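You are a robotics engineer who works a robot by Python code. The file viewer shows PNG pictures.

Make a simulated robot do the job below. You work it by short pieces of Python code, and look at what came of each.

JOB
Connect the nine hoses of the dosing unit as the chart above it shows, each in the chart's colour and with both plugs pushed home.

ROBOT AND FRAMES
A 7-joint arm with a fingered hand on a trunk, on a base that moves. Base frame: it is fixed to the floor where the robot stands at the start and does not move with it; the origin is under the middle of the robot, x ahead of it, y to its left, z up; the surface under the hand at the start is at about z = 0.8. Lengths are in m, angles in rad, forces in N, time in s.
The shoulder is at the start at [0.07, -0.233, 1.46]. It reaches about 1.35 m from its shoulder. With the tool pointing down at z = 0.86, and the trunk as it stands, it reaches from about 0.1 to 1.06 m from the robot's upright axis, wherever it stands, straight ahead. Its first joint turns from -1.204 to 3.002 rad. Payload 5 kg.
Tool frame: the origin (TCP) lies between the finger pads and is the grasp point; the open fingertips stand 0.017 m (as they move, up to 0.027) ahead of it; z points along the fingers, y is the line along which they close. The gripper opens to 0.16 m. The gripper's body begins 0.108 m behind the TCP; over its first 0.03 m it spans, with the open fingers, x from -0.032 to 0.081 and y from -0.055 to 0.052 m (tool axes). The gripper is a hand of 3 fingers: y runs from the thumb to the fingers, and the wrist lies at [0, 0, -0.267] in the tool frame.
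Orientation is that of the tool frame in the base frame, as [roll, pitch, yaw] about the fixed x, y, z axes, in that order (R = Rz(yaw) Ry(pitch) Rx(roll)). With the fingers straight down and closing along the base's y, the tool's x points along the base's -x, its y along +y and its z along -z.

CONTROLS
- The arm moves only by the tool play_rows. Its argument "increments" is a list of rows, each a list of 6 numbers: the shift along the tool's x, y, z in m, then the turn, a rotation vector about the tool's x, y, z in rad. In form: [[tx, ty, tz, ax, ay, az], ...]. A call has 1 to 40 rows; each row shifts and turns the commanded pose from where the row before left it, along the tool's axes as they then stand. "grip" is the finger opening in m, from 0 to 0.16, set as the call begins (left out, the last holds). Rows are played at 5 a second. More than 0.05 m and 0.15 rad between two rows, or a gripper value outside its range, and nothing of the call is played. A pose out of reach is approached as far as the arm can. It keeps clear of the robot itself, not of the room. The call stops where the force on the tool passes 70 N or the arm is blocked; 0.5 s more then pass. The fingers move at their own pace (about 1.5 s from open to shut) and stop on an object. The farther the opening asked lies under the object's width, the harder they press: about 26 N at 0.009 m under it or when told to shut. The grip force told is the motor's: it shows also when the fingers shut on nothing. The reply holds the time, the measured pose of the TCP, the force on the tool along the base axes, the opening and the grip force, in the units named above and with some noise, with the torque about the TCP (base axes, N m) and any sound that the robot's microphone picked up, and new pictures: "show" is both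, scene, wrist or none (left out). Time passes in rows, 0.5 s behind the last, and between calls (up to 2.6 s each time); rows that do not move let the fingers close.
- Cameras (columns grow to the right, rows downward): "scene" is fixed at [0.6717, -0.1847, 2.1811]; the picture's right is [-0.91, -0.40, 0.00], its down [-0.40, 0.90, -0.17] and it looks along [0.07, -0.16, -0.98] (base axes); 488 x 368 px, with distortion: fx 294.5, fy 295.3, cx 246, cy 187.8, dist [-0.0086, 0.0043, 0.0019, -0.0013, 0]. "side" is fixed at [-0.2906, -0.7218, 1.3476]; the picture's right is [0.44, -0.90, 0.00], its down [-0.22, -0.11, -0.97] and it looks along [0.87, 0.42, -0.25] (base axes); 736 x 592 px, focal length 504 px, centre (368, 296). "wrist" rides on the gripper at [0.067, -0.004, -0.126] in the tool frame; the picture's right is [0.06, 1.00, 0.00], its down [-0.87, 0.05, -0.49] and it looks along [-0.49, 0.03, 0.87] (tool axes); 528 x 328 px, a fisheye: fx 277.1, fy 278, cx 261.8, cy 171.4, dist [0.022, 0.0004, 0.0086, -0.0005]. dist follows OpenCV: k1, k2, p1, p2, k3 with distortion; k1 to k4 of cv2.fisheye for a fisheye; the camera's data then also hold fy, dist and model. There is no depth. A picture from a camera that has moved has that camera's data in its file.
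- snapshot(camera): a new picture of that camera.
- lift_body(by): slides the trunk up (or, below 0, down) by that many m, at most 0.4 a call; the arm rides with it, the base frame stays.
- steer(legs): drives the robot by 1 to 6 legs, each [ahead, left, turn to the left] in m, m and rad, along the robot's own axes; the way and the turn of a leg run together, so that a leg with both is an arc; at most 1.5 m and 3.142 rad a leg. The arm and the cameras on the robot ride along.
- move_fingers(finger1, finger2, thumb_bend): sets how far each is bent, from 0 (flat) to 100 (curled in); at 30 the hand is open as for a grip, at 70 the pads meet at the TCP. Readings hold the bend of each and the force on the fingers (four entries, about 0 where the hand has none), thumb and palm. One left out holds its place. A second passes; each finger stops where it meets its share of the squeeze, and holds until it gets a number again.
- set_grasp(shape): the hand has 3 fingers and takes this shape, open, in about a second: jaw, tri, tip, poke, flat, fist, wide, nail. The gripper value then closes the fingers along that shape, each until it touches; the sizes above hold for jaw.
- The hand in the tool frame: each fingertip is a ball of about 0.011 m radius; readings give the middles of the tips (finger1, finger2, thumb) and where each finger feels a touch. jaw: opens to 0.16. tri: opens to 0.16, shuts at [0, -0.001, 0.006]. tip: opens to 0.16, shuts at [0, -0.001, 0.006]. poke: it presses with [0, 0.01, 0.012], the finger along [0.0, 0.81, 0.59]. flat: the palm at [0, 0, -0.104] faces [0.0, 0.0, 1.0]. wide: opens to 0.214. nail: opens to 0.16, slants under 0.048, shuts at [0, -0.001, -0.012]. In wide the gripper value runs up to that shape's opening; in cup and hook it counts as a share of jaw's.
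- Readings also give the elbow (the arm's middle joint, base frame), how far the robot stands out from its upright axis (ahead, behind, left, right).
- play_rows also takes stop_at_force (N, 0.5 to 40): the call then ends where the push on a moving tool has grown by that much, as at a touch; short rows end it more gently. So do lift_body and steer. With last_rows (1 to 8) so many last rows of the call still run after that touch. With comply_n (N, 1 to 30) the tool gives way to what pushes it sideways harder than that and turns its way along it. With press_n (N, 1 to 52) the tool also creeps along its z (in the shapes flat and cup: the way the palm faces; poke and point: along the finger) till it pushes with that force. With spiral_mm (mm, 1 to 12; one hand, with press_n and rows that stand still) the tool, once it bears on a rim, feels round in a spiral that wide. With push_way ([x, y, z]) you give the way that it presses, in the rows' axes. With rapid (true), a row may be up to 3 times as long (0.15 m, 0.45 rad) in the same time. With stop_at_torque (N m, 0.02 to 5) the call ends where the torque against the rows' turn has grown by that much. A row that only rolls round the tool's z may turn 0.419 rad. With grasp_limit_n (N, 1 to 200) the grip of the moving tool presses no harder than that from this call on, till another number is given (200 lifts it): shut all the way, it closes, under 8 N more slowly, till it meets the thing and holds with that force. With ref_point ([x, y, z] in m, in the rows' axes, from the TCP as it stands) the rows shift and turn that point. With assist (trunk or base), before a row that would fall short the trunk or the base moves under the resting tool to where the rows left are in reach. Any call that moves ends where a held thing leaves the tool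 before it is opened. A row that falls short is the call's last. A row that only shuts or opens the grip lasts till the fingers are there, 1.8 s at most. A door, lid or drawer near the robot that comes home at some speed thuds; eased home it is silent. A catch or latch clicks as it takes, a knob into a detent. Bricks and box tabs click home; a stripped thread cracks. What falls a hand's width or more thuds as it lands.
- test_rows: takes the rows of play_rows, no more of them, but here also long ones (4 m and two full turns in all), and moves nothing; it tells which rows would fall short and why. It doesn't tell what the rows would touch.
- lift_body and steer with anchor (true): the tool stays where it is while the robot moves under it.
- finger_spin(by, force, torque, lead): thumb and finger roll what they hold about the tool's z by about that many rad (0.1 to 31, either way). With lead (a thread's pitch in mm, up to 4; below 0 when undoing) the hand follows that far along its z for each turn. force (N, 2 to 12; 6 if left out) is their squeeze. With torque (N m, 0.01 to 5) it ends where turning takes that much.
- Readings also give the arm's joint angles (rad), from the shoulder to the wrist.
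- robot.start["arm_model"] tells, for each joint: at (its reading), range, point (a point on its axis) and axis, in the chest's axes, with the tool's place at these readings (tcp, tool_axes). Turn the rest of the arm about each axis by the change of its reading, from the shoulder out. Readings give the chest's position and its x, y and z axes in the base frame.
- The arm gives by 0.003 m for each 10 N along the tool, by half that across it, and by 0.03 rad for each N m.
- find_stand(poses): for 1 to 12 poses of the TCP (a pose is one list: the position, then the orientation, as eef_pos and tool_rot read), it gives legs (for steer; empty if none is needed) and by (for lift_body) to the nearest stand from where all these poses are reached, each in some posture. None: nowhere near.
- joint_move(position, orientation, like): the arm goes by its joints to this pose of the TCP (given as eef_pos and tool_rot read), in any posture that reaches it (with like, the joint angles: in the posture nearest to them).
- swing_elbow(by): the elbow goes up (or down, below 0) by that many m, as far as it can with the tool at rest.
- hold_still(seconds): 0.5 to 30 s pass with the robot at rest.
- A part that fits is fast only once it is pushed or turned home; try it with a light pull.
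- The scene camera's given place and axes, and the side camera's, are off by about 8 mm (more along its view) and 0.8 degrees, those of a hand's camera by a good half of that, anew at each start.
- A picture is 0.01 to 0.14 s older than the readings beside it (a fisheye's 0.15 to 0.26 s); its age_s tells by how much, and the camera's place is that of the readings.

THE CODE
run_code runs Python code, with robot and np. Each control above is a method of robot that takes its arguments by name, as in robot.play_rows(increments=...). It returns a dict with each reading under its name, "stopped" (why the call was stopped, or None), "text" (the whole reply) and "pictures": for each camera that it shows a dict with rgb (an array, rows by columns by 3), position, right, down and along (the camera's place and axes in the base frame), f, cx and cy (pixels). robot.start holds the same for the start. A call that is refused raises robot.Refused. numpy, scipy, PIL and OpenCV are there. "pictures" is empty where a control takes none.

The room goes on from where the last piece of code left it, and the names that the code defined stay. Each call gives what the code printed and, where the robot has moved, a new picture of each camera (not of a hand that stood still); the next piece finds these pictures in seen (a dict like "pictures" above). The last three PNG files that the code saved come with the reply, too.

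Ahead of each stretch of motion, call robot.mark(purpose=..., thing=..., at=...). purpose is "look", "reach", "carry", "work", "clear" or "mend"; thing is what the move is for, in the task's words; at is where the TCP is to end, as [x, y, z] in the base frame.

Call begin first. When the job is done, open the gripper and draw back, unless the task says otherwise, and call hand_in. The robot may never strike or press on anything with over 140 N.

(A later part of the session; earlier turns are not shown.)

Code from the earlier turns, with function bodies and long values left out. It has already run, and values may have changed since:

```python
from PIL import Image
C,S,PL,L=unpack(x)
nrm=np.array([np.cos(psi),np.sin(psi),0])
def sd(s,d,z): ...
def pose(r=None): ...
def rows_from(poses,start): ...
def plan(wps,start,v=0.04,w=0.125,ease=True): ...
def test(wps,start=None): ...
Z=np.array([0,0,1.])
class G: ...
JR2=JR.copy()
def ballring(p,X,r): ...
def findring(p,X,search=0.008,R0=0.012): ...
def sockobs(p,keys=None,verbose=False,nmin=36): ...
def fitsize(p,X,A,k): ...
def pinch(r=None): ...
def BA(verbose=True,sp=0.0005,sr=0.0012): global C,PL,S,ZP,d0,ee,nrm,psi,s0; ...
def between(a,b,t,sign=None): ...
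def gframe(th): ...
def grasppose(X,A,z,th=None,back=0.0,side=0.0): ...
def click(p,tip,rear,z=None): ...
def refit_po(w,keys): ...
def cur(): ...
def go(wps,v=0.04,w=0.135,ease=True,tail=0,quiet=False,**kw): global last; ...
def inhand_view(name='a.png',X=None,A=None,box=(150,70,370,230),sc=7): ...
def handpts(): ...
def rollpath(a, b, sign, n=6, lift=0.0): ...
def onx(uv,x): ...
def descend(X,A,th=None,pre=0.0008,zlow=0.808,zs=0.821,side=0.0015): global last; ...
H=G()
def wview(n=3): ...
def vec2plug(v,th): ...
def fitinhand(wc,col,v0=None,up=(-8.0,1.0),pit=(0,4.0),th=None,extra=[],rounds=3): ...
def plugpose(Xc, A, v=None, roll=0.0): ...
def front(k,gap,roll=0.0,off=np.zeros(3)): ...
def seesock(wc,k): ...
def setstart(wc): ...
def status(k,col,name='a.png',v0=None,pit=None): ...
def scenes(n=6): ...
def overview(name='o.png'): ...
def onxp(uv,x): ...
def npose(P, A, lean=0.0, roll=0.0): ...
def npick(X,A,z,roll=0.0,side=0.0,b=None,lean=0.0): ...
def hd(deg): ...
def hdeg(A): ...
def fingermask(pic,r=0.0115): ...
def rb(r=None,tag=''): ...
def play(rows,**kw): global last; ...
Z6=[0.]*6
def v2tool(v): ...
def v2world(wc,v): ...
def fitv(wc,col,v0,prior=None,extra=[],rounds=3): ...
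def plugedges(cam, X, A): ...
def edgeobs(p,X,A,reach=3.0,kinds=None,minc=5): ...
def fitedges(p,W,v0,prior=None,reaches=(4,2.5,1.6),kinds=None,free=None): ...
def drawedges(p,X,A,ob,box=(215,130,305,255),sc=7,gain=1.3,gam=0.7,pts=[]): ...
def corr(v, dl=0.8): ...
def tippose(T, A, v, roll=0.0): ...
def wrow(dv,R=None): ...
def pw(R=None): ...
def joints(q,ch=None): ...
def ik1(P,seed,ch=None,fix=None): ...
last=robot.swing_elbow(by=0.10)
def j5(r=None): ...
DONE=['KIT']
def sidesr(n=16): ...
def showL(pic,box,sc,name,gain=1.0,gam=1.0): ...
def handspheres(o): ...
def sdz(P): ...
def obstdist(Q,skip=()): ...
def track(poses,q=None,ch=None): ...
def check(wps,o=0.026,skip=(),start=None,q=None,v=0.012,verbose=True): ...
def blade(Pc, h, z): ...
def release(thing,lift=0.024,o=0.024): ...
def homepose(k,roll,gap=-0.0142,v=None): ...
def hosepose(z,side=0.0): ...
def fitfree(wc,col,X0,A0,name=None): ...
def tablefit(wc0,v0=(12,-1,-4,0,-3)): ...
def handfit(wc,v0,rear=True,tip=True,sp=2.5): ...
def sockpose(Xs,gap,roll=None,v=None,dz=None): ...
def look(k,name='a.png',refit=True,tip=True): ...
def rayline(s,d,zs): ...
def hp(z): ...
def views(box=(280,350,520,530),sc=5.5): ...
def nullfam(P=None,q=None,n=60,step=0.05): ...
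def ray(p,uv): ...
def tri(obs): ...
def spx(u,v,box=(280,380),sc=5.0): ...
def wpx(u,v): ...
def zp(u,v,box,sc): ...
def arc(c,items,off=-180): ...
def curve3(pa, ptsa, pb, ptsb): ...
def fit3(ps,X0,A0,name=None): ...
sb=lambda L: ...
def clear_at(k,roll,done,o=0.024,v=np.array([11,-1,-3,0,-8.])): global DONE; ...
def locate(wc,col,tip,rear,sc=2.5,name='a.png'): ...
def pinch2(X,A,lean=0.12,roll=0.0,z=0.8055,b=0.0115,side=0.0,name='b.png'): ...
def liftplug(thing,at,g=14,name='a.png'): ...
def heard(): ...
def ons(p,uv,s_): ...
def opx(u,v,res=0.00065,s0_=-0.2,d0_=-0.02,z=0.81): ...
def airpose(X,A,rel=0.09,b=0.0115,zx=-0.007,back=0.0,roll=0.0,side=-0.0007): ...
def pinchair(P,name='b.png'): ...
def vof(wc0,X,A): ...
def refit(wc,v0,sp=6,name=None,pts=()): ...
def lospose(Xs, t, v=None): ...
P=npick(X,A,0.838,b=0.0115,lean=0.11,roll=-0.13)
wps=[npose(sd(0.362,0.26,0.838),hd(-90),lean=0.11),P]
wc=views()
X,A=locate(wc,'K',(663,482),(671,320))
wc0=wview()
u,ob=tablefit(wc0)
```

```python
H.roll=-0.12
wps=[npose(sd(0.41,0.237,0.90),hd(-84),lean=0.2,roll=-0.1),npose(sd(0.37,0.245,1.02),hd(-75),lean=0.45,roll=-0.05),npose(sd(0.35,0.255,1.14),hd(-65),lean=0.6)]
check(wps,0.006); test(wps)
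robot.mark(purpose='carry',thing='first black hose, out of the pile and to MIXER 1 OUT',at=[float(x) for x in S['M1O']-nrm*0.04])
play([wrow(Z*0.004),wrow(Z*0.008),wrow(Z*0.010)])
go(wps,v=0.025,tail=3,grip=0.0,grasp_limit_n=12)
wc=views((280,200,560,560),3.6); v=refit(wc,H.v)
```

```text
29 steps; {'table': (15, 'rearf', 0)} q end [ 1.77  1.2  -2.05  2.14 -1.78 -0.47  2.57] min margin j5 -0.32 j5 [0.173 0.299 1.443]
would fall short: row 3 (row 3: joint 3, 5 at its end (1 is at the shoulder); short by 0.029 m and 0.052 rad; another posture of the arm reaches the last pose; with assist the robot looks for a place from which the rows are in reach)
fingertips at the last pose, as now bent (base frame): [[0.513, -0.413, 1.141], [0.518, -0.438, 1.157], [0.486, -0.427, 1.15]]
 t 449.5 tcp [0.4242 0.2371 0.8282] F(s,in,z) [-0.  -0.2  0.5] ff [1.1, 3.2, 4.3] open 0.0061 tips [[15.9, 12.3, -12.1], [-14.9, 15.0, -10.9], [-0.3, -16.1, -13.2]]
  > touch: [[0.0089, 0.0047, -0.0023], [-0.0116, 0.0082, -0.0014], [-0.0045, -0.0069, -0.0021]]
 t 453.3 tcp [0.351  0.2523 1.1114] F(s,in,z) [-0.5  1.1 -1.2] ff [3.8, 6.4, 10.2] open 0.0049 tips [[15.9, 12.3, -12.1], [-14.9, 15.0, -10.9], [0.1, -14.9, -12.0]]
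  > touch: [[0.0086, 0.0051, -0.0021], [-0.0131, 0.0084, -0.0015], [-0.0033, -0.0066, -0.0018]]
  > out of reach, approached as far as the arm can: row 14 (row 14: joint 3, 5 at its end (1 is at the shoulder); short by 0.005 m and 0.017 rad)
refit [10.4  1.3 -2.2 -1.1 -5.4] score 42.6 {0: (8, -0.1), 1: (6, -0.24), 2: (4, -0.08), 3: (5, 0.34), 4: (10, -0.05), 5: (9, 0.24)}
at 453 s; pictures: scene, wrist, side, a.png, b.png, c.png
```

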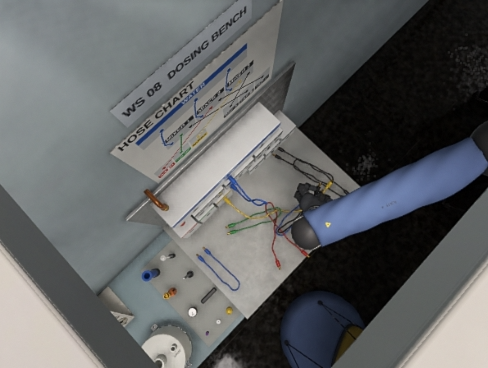

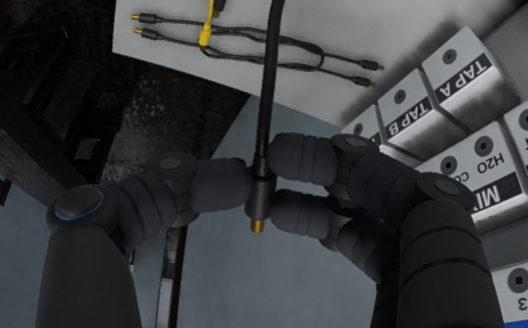

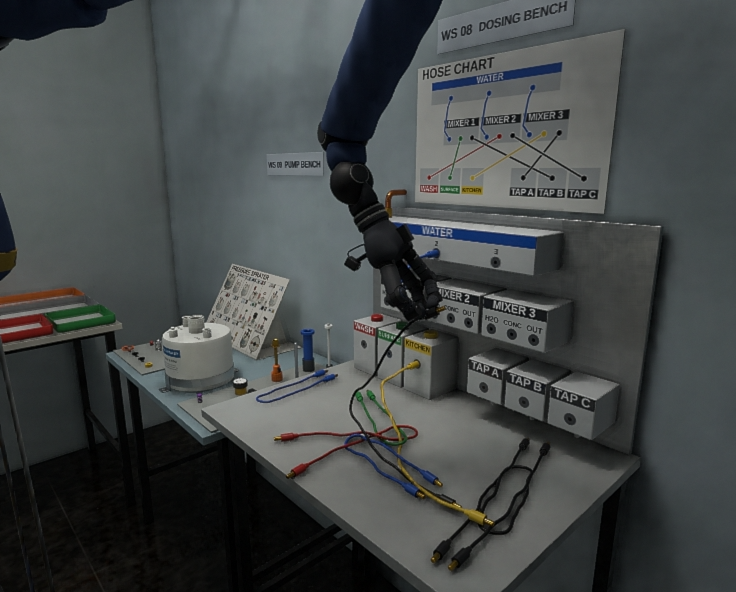

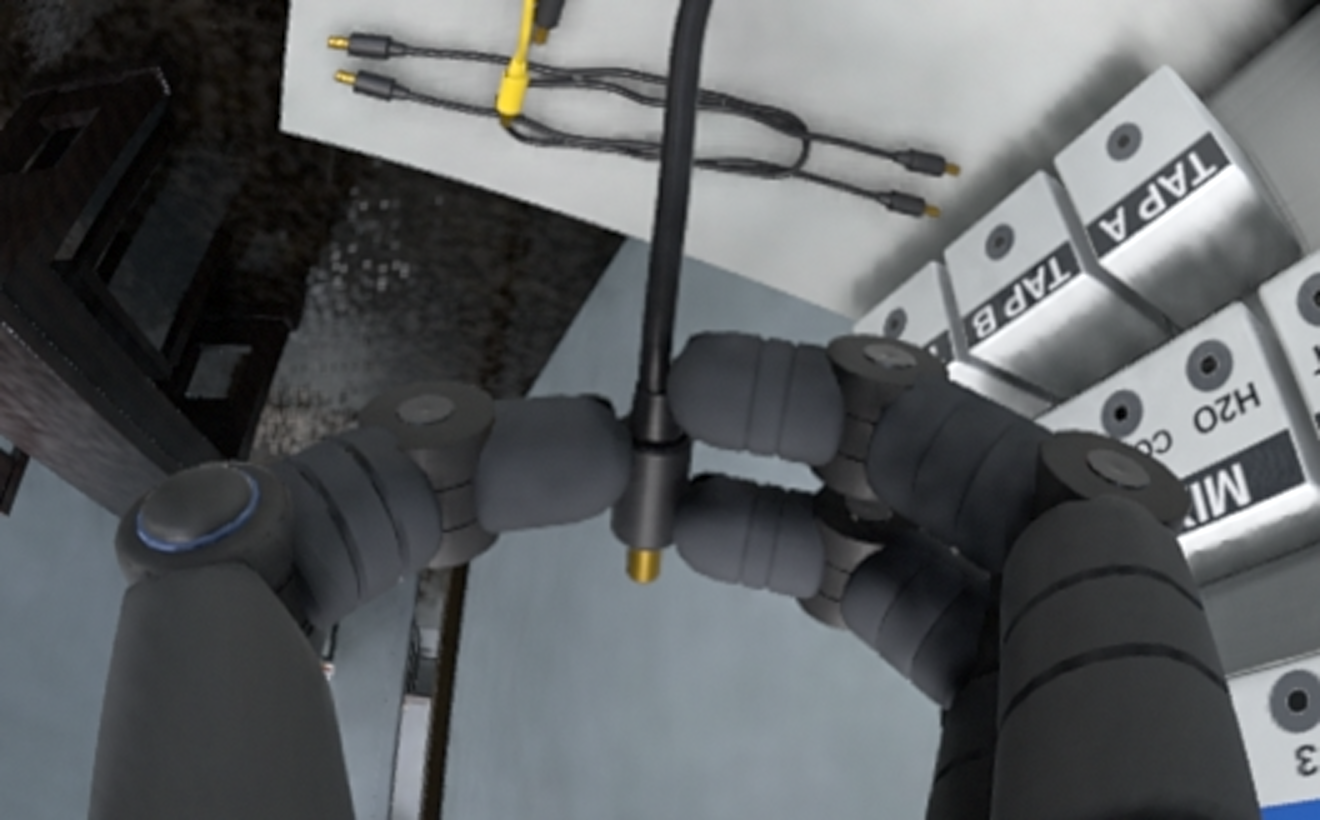

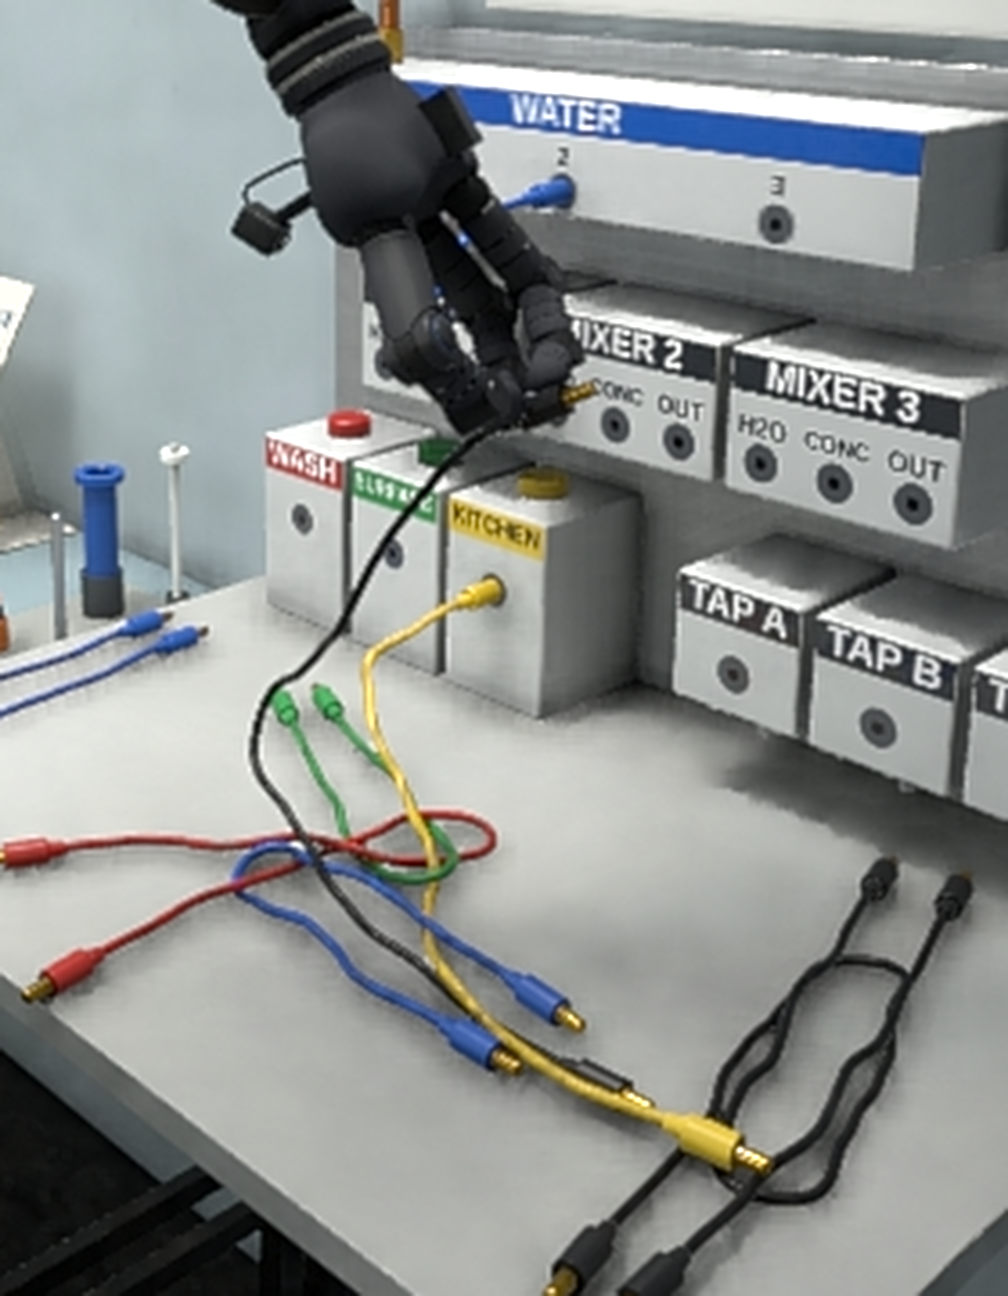

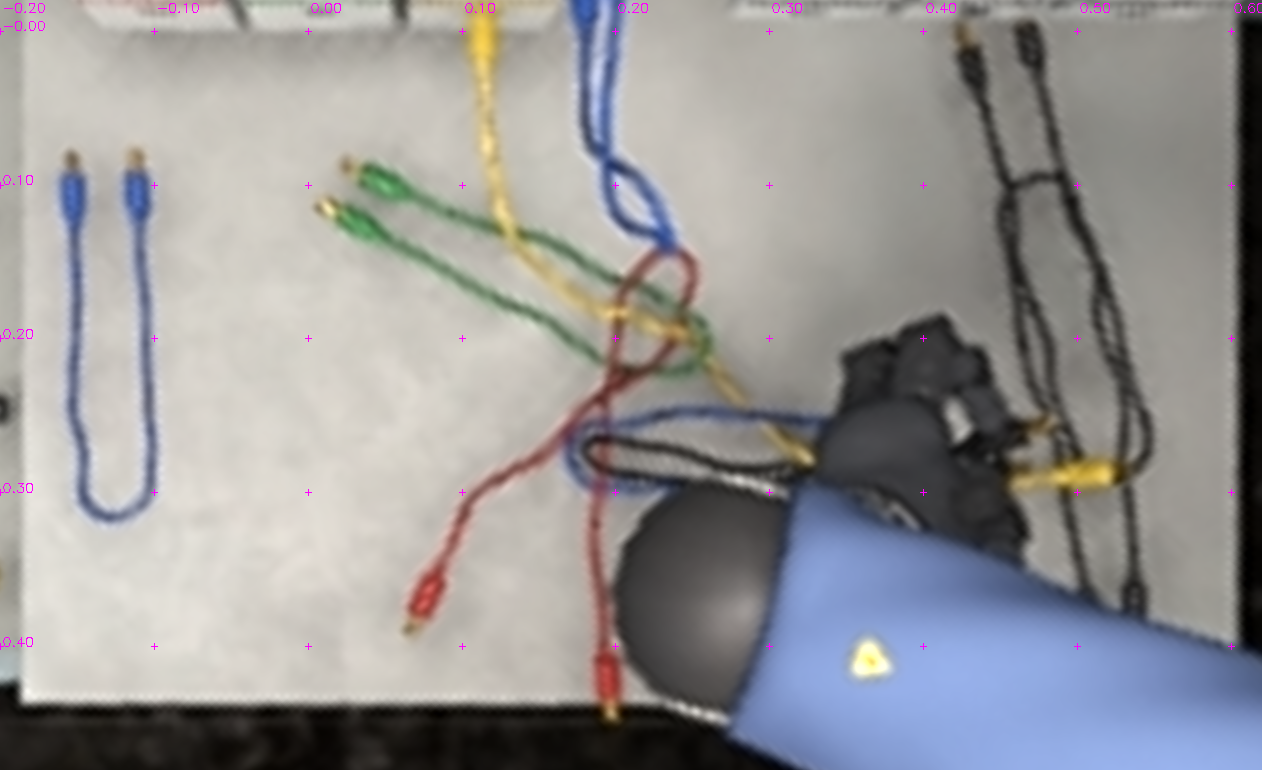

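```python
H.v=v.copy(); setstart(wc)
for ln in (0.55,0.4):
    wps=[npose(sd(0.385,0.245,1.20),hd(-35),lean=ln*0.9),npose(sd(0.42,0.235,1.31),hd(-10),lean=ln),npose(sd(0.42,0.23,1.41),hd(0),lean=ln)]
    check(wps,0.006); test(wps)
print(JR2)
```

```text
27 steps; {} q end [ 2.77  1.73 -2.13  2.16 -1.81 -0.19  0.79] min margin j5 -0.34 j5 [0.433 0.407 1.723]
would fall short: row 1, 2, 3 (row 1: joint 3, 5 at its end (1 is at the shoulder); short by 0.081 m and 0.471 rad; another posture of the arm reaches the last pose; with assist the robot looks for a place from which the rows are in reach)
fingertips at the last pose, as now bent (base frame): [[0.488, -0.493, 1.411], [0.514, -0.499, 1.426], [0.49, -0.523, 1.419]]
27 steps; {} q end [ 2.75  1.64 -2.17  2.07 -1.83 -0.07  0.79] min margin j5 -0.37 j5 [0.425 0.366 1.744]
would fall short: row 1, 2, 3 (row 1: joint 3, 5 at its end (1 is at the shoulder); short by 0.041 m and 0.262 rad; another posture of the arm reaches the last pose; with assist the robot looks for a place from which the rows are in reach)
fingertips at the last pose, as now bent (base frame): [[0.489, -0.493, 1.414], [0.516, -0.5, 1.425], [0.492, -0.523, 1.42]]
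[[-1.1519  2.9671]
 [-0.4014  2.5656]
 [-2.5656  2.5656]
 [ 0.0349  2.5133]
 [-1.4661  1.4661]
 [-1.6     1.6   ]
 [-3.002   3.002 ]]
at 453 s; pictures: scene, wrist, side
```

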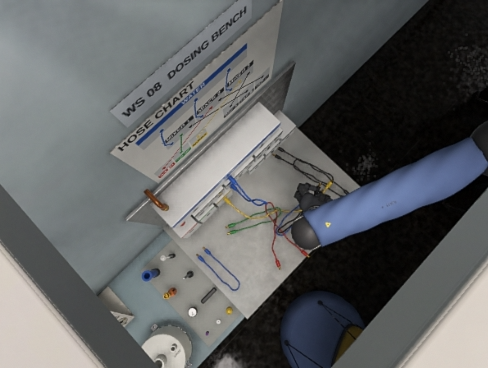

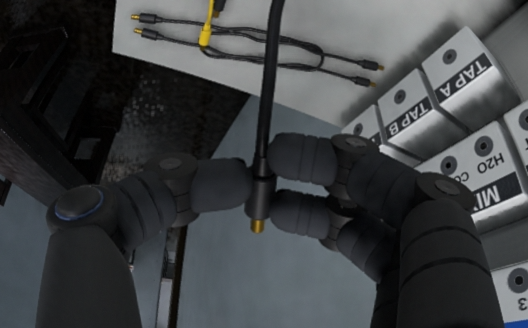

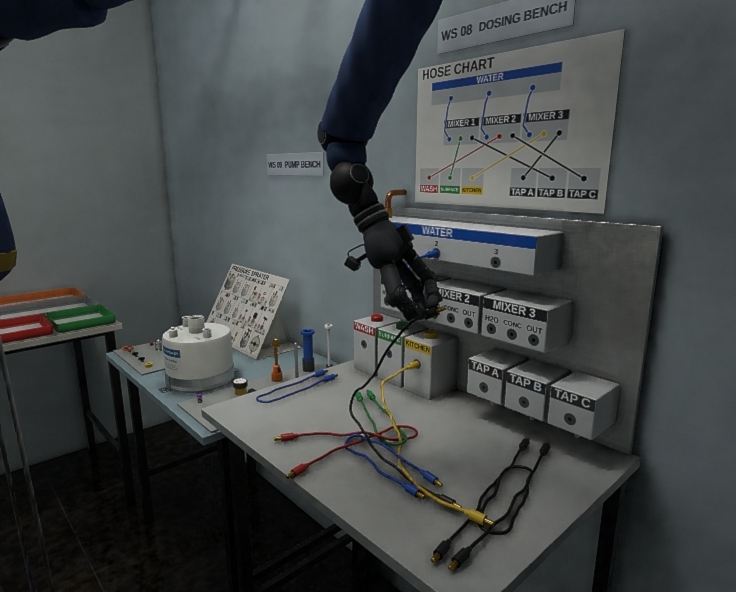

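```python
print(np.round(last['joint angles'],2), last['elbow'])
def tst(wps,v=0.04):
    st=cur(); ps=plan(wps,st,v,0.135,False); rows=rows_from(ps,st)
    r=robot.test_rows(increments=rows[:40]); return r['text'].split('\n')[0][:130]
for h in (-60,-20,20):
  for ln in (0.0,0.3,0.6):
    for ro in (0,0.4):
        wps=[npose(sd(0.385,0.24,1.19),hd((h-65)/2),lean=(ln+0.45)/2,roll=ro/2),npose(sd(0.42,0.23,1.30),hd(h),lean=ln,roll=ro),npose(sd(0.42,0.22,1.40),hd(h),lean=ln,roll=ro)]
        print(h,ln,ro,tst(wps))
```

```text
[ 2.09  1.06 -2.56  2.12 -1.47 -0.38  2.57] [0.2884, -0.5222, 1.6578]
-60 0.0 0 would fall short: row 3, 4, 5, 6, 7, 8, 9 (row 3: joint 3, 5 at its end (1 is at the shoulder); short by 0.027 m and 0.087 rad; an
-60 0.0 0.4 would fall short: row 3, 4, 5, 6, 7, 8, 9 (row 3: joint 3, 5 at its end (1 is at the shoulder); short by 0.007 m and 0.035 rad; an
-60 0.3 0 would fall short: row 1, 2, 3, 4, 5, 6, 7, 8 (row 1: joint 3, 5 at its end (1 is at the shoulder); short by 0.011 m and 0.017 rad;
-60 0.3 0.4 would fall short: row 2, 3, 4, 5, 6, 7, 8 (row 2: joint 3, 5 at its end (1 is at the shoulder); short by 0.012 m and 0.035 rad; an
-60 0.6 0 would fall short: row 1, 2, 3, 4, 5, 6, 7, 8 (row 1: joint 3, 5 at its end (1 is at the shoulder); short by 0.03 m and 0.035 rad; 
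-60 0.6 0.4 would fall short: row 1, 2, 3, 4, 5, 6, 7, 8 (row 1: joint 3, 5 at its end (1 is at the shoulder); short by 0.021 m and 0.052 rad;
-20 0.0 0 would fall short: row 4, 5, 6, 7, 8, 9, 10, 11 (row 4: joint 3, 5 at its end (1 is at the shoulder); short by 0.006 m and 0.035 ra
-20 0.0 0.4 every row is in reach
-20 0.3 0 would fall short: row 3, 4, 5, 6, 7, 8, 9, 10 (row 3: joint 3, 5 at its end (1 is at the shoulder); short by 0.006 m and 0.017 rad
-20 0.3 0.4 every row is in reach
-20 0.6 0 would fall short: row 2, 3, 4, 5, 6, 7, 8, 9, 10 (row 2: joint 3, 5 at its end (1 is at the shoulder); short by 0.026 m and 0.122 
-20 0.6 0.4 would fall short: row 4 (row 4: joint 3, 5 at its end (1 is at the shoulder); short by 0.019 m and 0.105 rad; another posture of t
20 0.0 0 would fall short: row 6, 7, 8, 9, 10, 11, 12, 13, 14, 15 (row 6: joint 3, 5 at its end (1 is at the shoulder); short by 0.006 m an
20 0.0 0.4 every row is in reach
20 0.3 0 would fall short: row 6, 7, 8, 9, 10, 11, 12, 13, 14, 15 (row 6: joint 3, 5 at its end (1 is at the shoulder); short by 0.008 m an
20 0.3 0.4 every row is in reach
20 0.6 0 every row is in reach
20 0.6 0.4 every row is in reach
at 453 s; pictures: scene, wrist, side
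```

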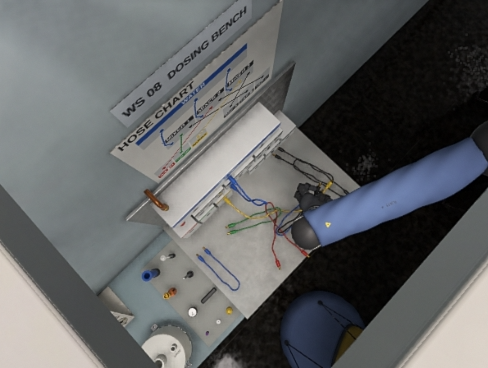

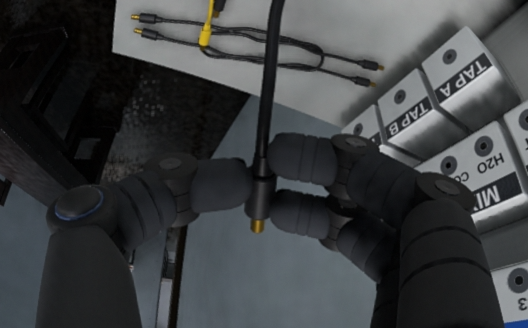

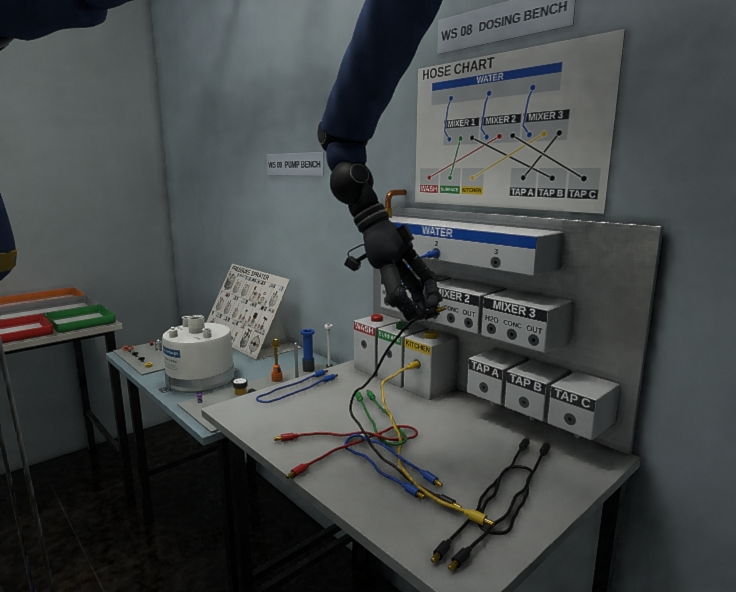

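```python
wps=[npose(sd(0.385,0.24,1.19),hd(-22),lean=0.52,roll=0.15),npose(sd(0.405,0.225,1.27),hd(12),lean=0.6,roll=0.25),npose(sd(0.405,0.22,1.33),hd(15),lean=0.6,roll=0.25)]
print(tst(wps,0.025))
go(wps,v=0.025,tail=3)
wc=views((280,130,560,560),3.0); v=refit(wc,H.v)
sv=sidesr(6); showL(sv,(370,420,520,540),8,'a.png',1.5,0.85)
```

```text
every row is in reach
 t 457.2 tcp [0.4039 0.2185 1.3304] F(s,in,z) [-0.  -0.1 -0.6] ff [3.4, 6.4, 10.1] open 0.0048 tips [[15.9, 12.3, -12.1], [-14.9, 15.0, -10.9], [0.1, -14.9, -12.0]]
  > touch: [[0.0093, 0.005, -0.0023], [-0.012, 0.0075, -0.0016], [-0.0037, -0.0073, -0.0019]]
refit [10.4  1.4 -2.1 -1.  -4.3] score 38.8 {0: (8, 0.04), 1: (6, -0.31), 2: (5, -0.41), 3: (6, 0.19), 4: (10, -0.13), 5: (9, 0.35)}
at 457 s; pictures: scene, wrist, side, b.png, c.png, a.png
```

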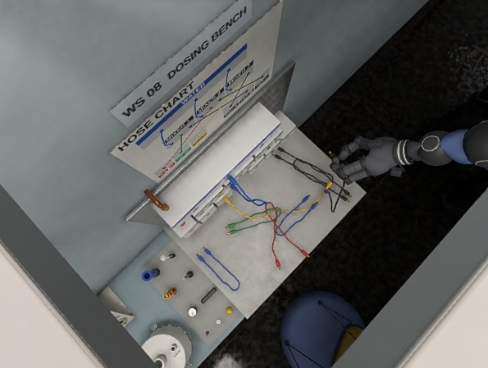

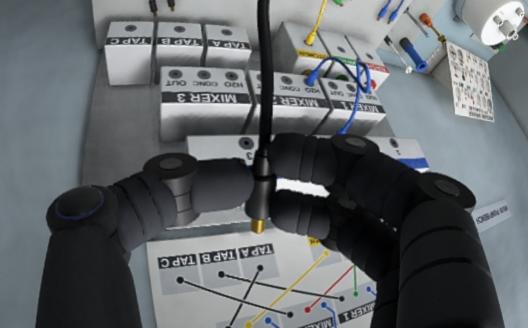

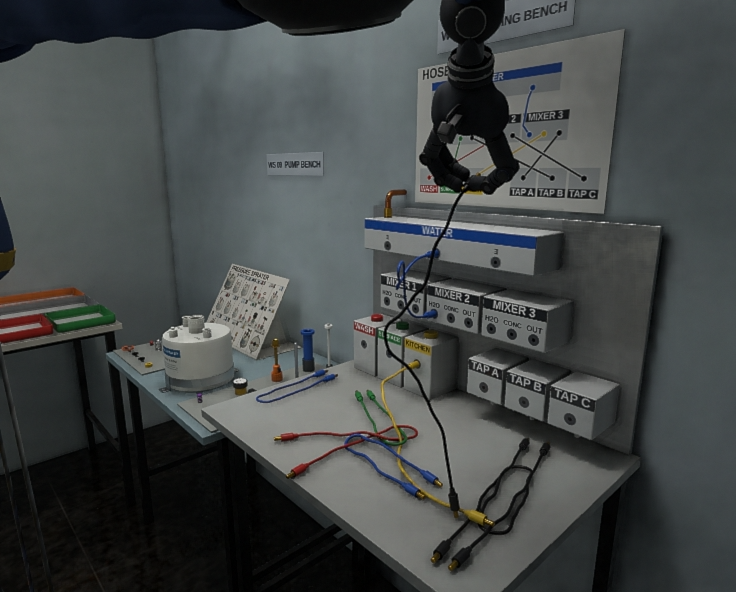

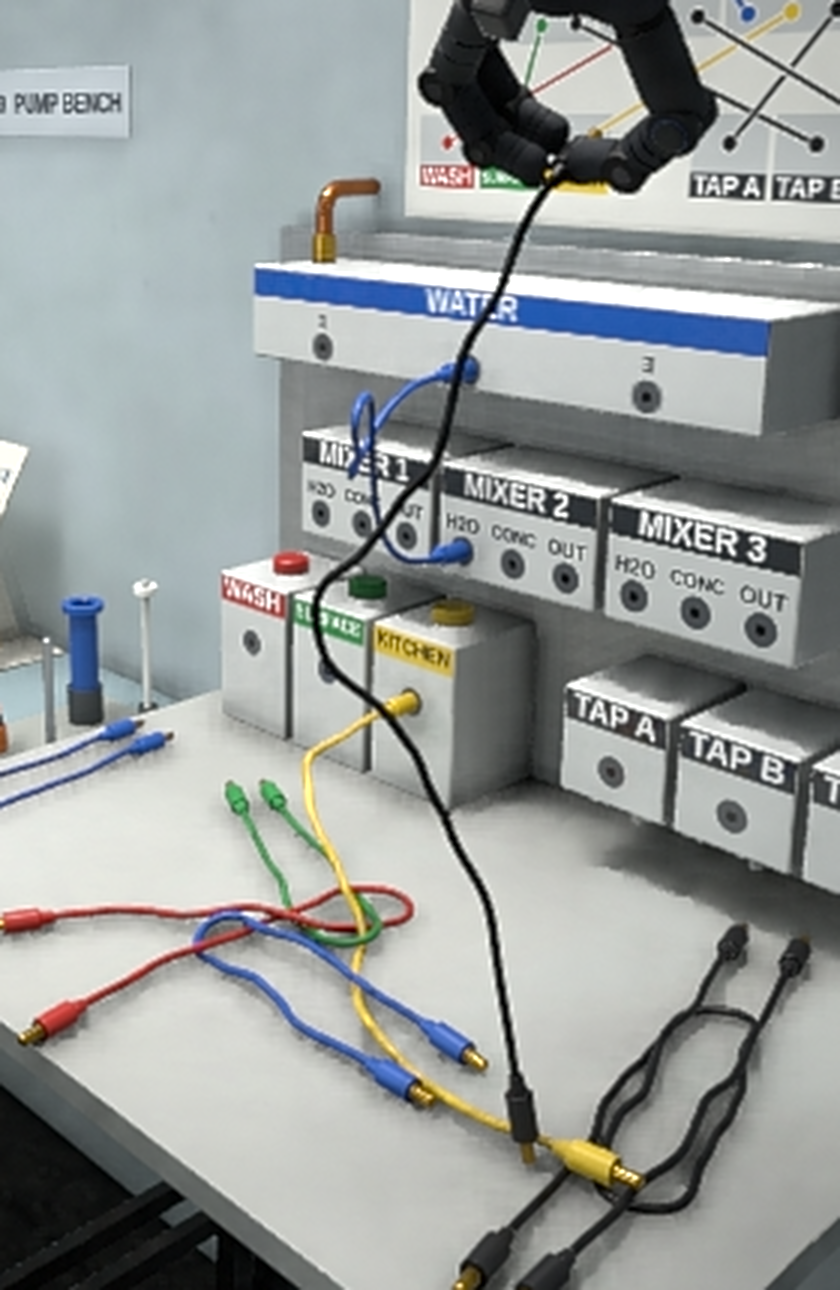

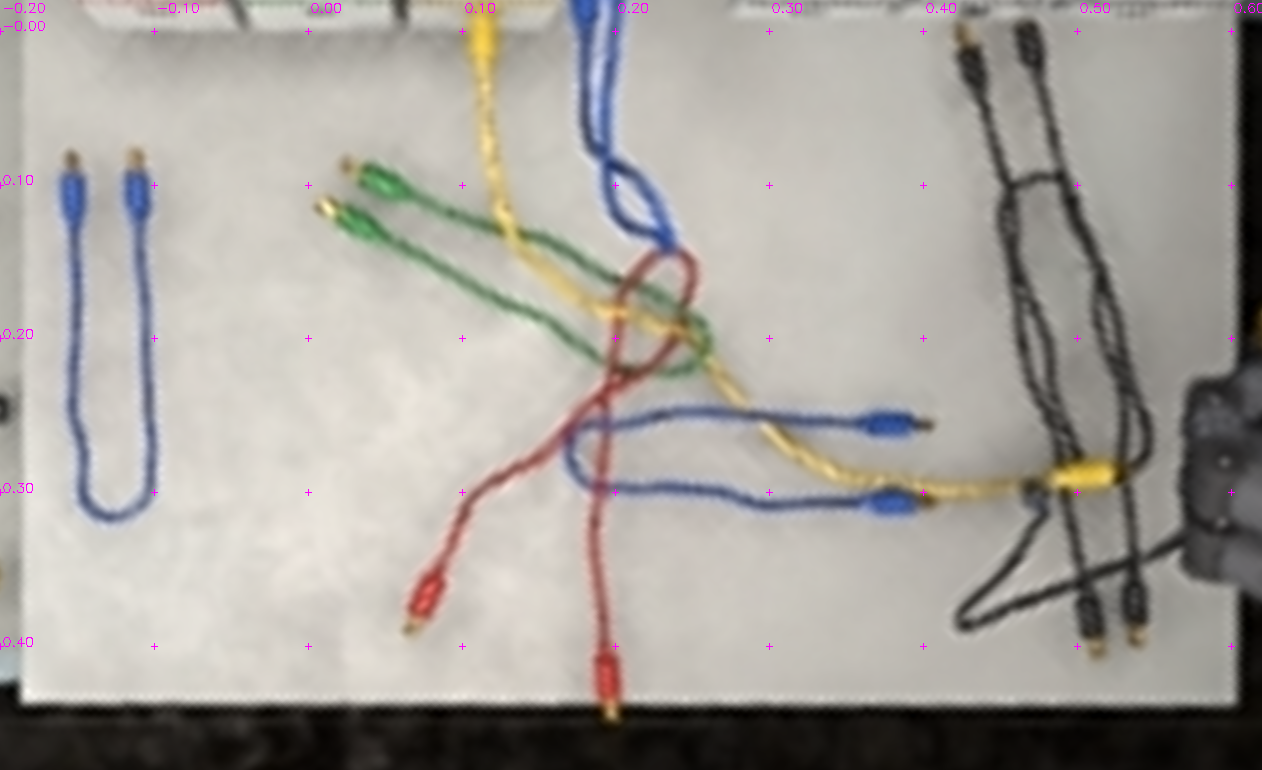

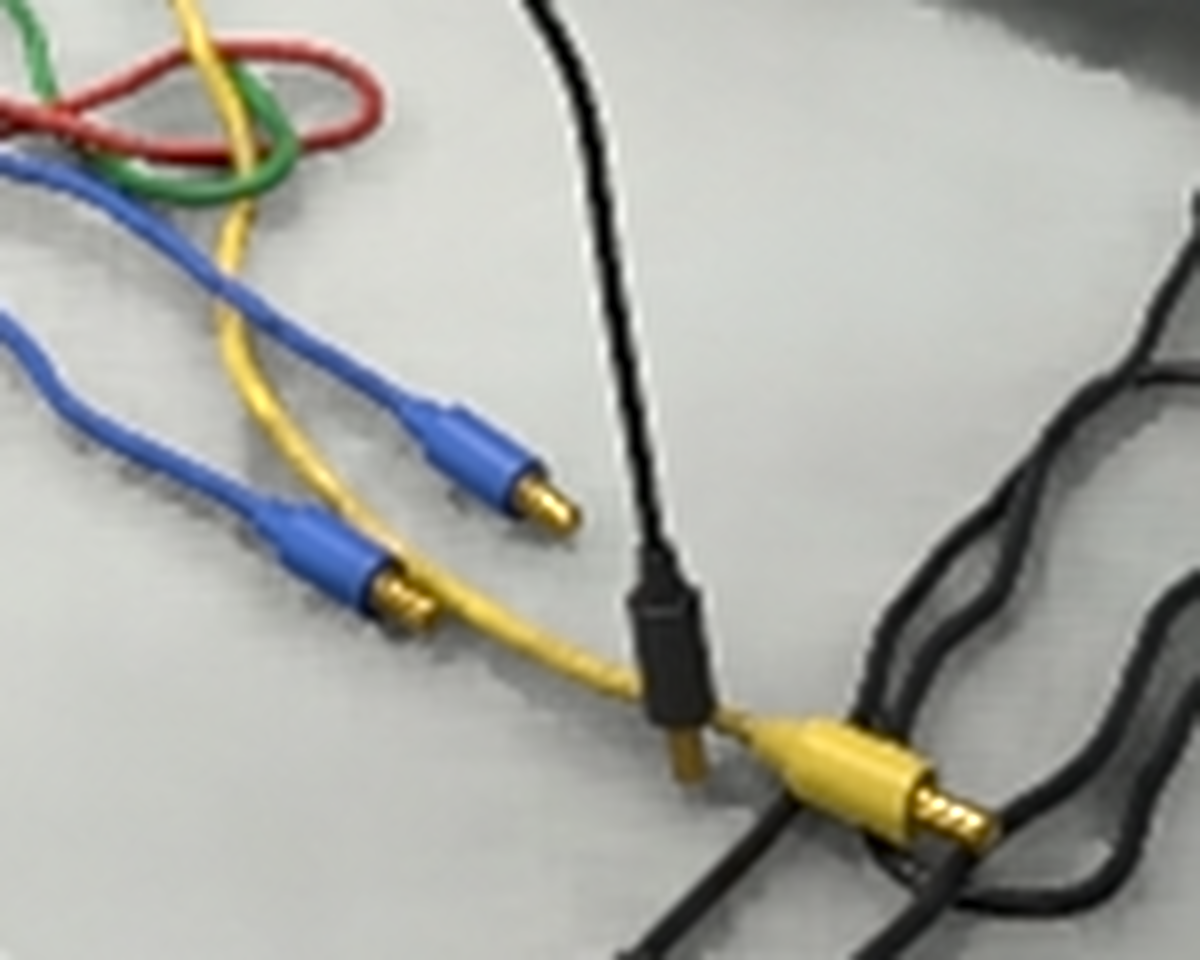

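```python
H.v=v.copy(); setstart(wc)
wps=[npose(sd(0.36,0.235,1.375),hd(15),lean=0.6,roll=0.25),npose(sd(0.1,0.275,1.38),hd(10),lean=0.55,roll=0.15),npose(sd(-0.09,0.295,1.365),hd(5),lean=0.55,roll=0.05),npose(sd(-0.115,0.295,1.33),hd(5),lean=0.55,roll=0.0)]
print(tst(wps,0.025)); q=check(wps,0.006)
P=sockpose(S['M1O'],0.03,roll=-0.22)
wp2=[npose(sd(-0.08,0.25,1.24),hd(3),lean=0.45,roll=-0.05),npose(sd(0.03,0.15,1.10),hd(0),lean=0.25,roll=-0.15),P]
check(wp2,0.006,start=wps[-1],q=q)
for ro in (-0.15,-0.22,-0.3): print(ro,clear_at('M1O',ro,DONE,v=H.v))
```

```text
every row is in reach
48 steps; {} q end [ 1.96  0.63 -1.75  2.31 -1.6  -0.24  1.96] min margin j5 -0.14 j5 [-0.109  0.464  1.646]
38 steps; {'M2H': (25, 'thumb', 37)} q end [ 1.59  0.78 -1.96  1.49 -1.34 -0.15  1.07] min margin j5 -0.13 j5 [0.03  0.092 1.375]
-0.15 {'mixers': (-3, 'frontf'), 'water': (2, 'palm-150'), 'M2H': (3, 'thumb')}
-0.22 {'mixers': (-3, 'frontf'), 'water': (2, 'palm-150'), 'M2H': (7, 'thumb')}
-0.3 {'mixers': (-3, 'frontf'), 'water': (2, 'palm-150'), 'M2H': (11, 'thumb')}
at 457 s; pictures: scene, wrist, side
```

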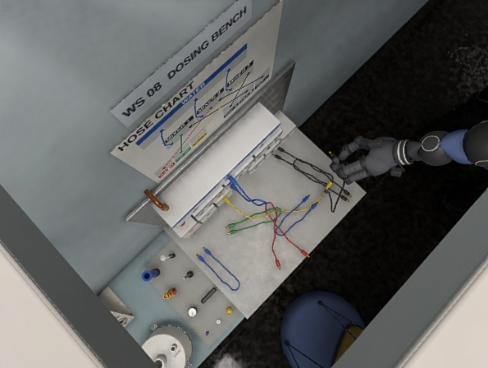

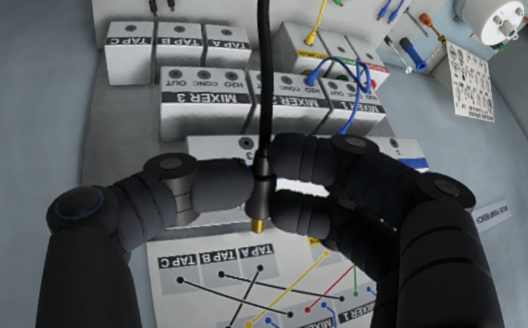

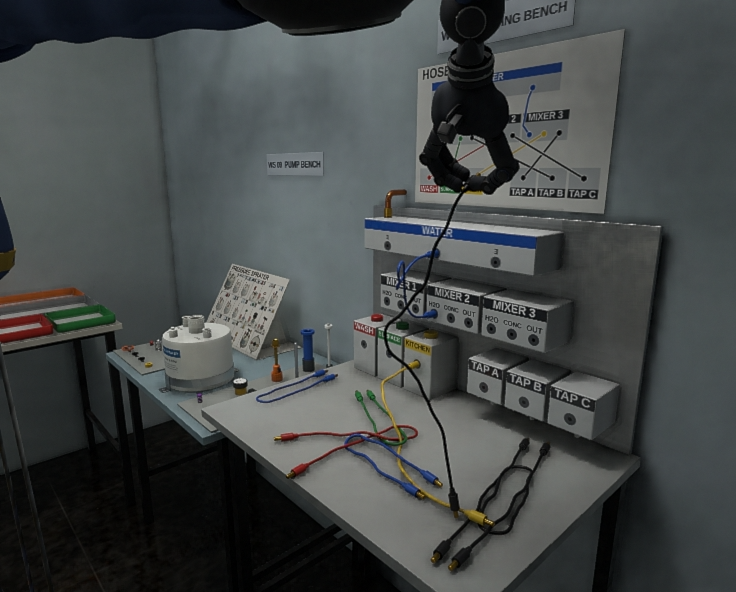

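```python
go(wps,v=0.028,tail=3)
wc=views((180,130,460,500),3.4); v=refit(wc,H.v)
```

```text
t 463.2 tcp [-0.1151  0.2924  1.3271] F(s,in,z) [-0.2  0.2 -0.3] ff [2.8, 7.3, 10.0] open 0.0048 tips [[15.9, 12.3, -12.1], [-14.9, 14.9, -12.3], [0.1, -14.9, -12.0]]
  > touch: [[0.0097, 0.005, -0.0023], [-0.0123, 0.008, -0.0023], [-0.0041, -0.0071, -0.0014]]
refit [10.4  1.5 -2.4 -0.7 -3.6] score 42.3 {0: (9, -0.1), 1: (5, -0.15), 2: (5, -0.23), 3: (5, 0.14), 4: (10, -0.01), 5: (9, 0.26)}
at 463 s; pictures: scene, wrist, side, a.png, b.png, c.png
```

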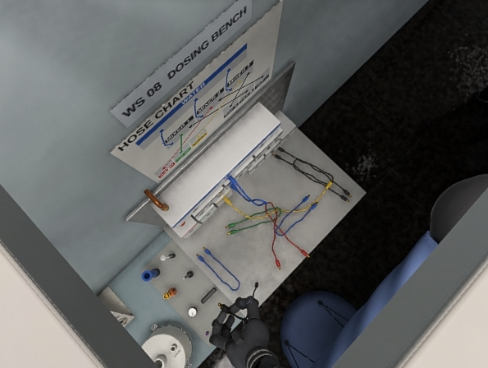

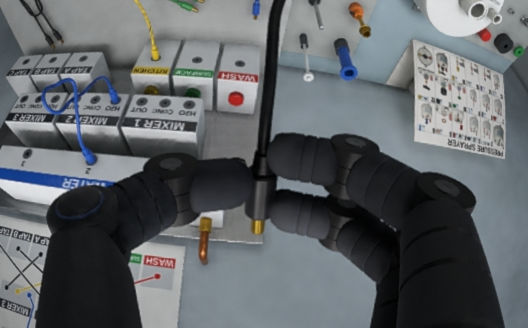

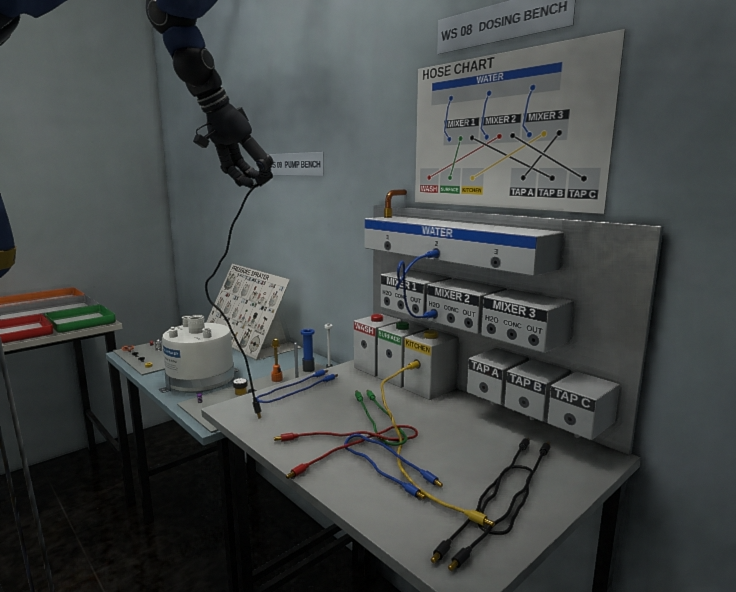

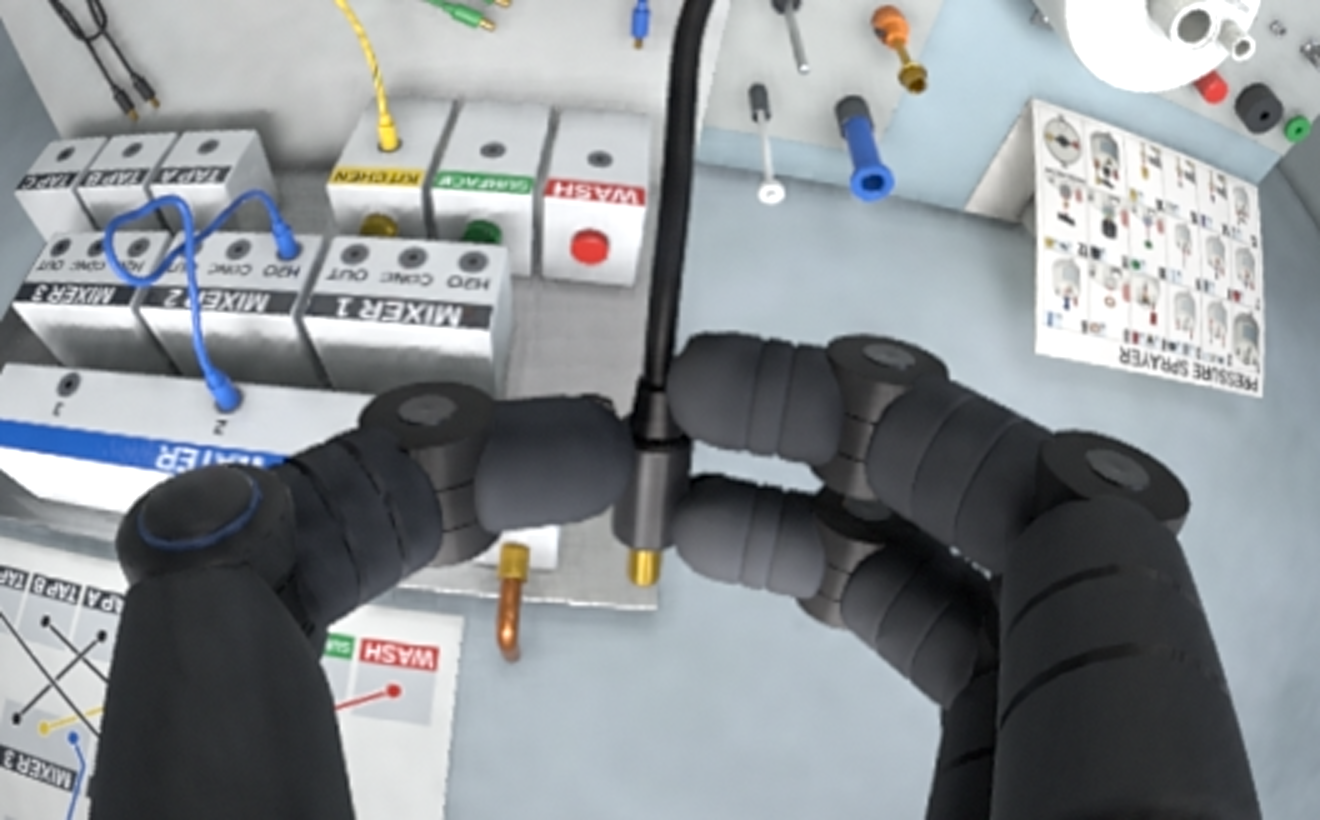

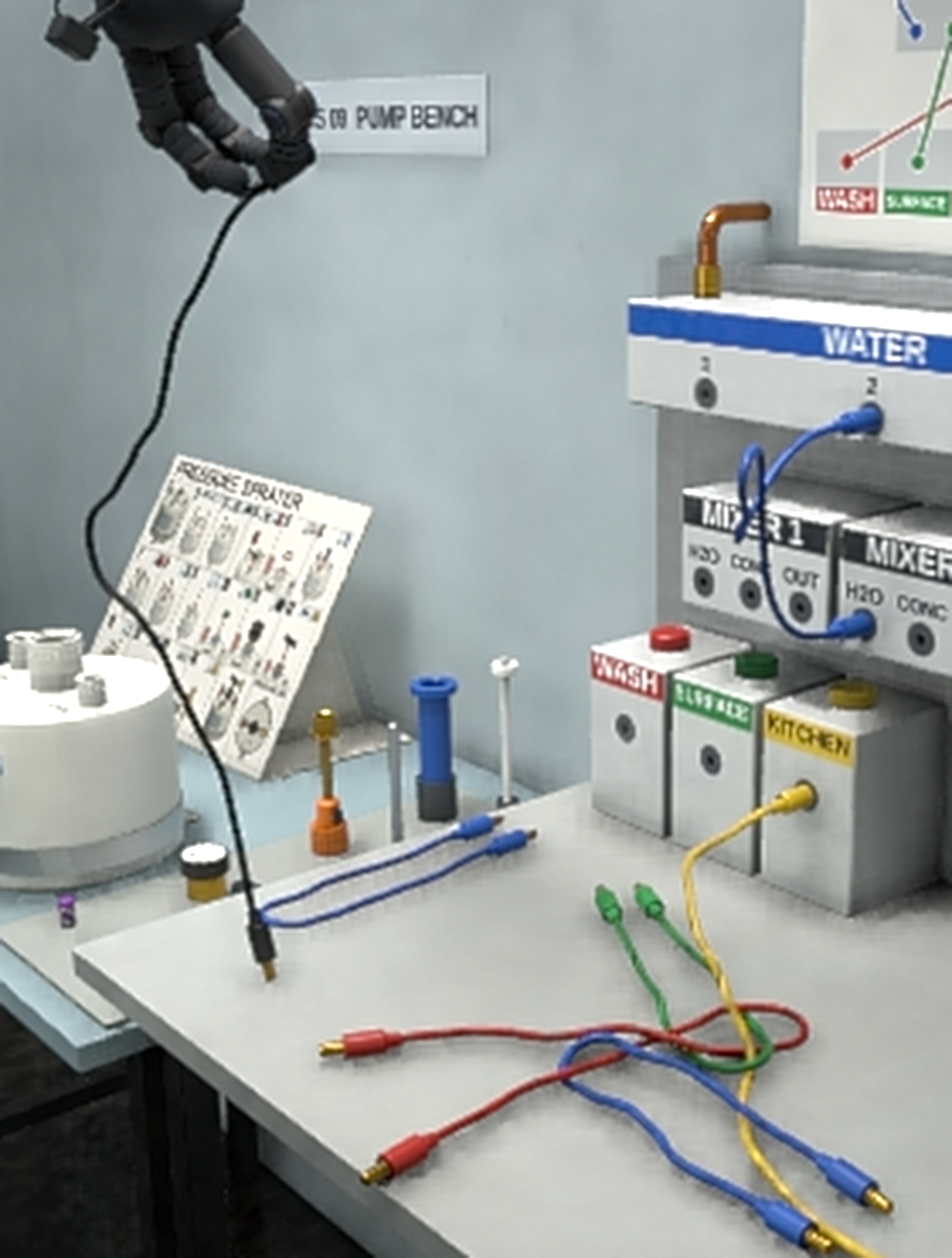

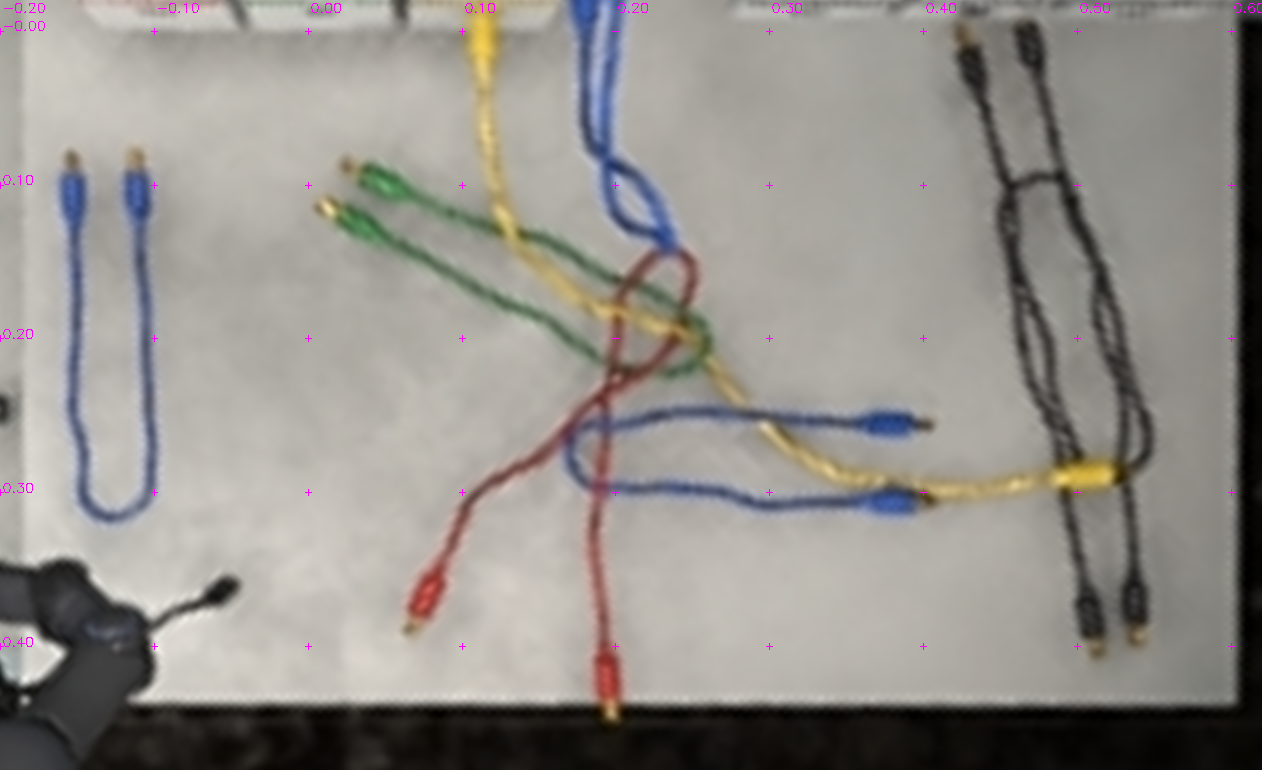

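```python
H.v=v.copy(); H.roll=-0.2; setstart(wc)
P=sockpose(S['M1O']-Z*0.006,0.028)
wps=[npose(sd(-0.105,0.28,1.31),hd(5),lean=0.55,roll=0.0),npose(sd(-0.05,0.21,1.27),hd(3),lean=0.5,roll=-0.03),npose(sd(0.02,0.135,1.18),hd(0),lean=0.38,roll=-0.1),npose(sd(0.065,0.09,1.075),hd(0),lean=0.2,roll=-0.17),P]
print(tst(wps,0.025)); check(wps,0.006)
go(wps,v=0.025,tail=3)
wc=views((180,250,460,500),4.5); v=refit(wc,H.v)
```

```text
every row is in reach
39 steps; {'M2H': (20, 'thumb', 38)} q end [ 1.82  0.68 -2.42  1.54 -1.04  0.05  1.2 ] min margin j3 0.15 j5 [0.03  0.106 1.368]
 t 468.9 tcp [0.103  0.0621 1.0165] F(s,in,z) [-0.   0.1 -0.2] ff [0.0, 8.7, 8.8] open 0.0022 tips [[15.3, 4.9, -14.9], [-15.2, 16.3, -11.2], [-0.6, -14.0, -13.2]]
  > touch: [-, [-0.0093, 0.0084, -0.0023], [-0.0071, -0.0065, -0.0011]]
refit [10.4  1.8 -3.3 -5.2  6.6] score 15.2 {0: (3, -0.02), 1: (8, 0.42), 2: (5, -0.57), 4: (7, -0.09), 5: (1, -1.57)}
at 469 s; pictures: scene, wrist, side, a.png, b.png, c.png
```

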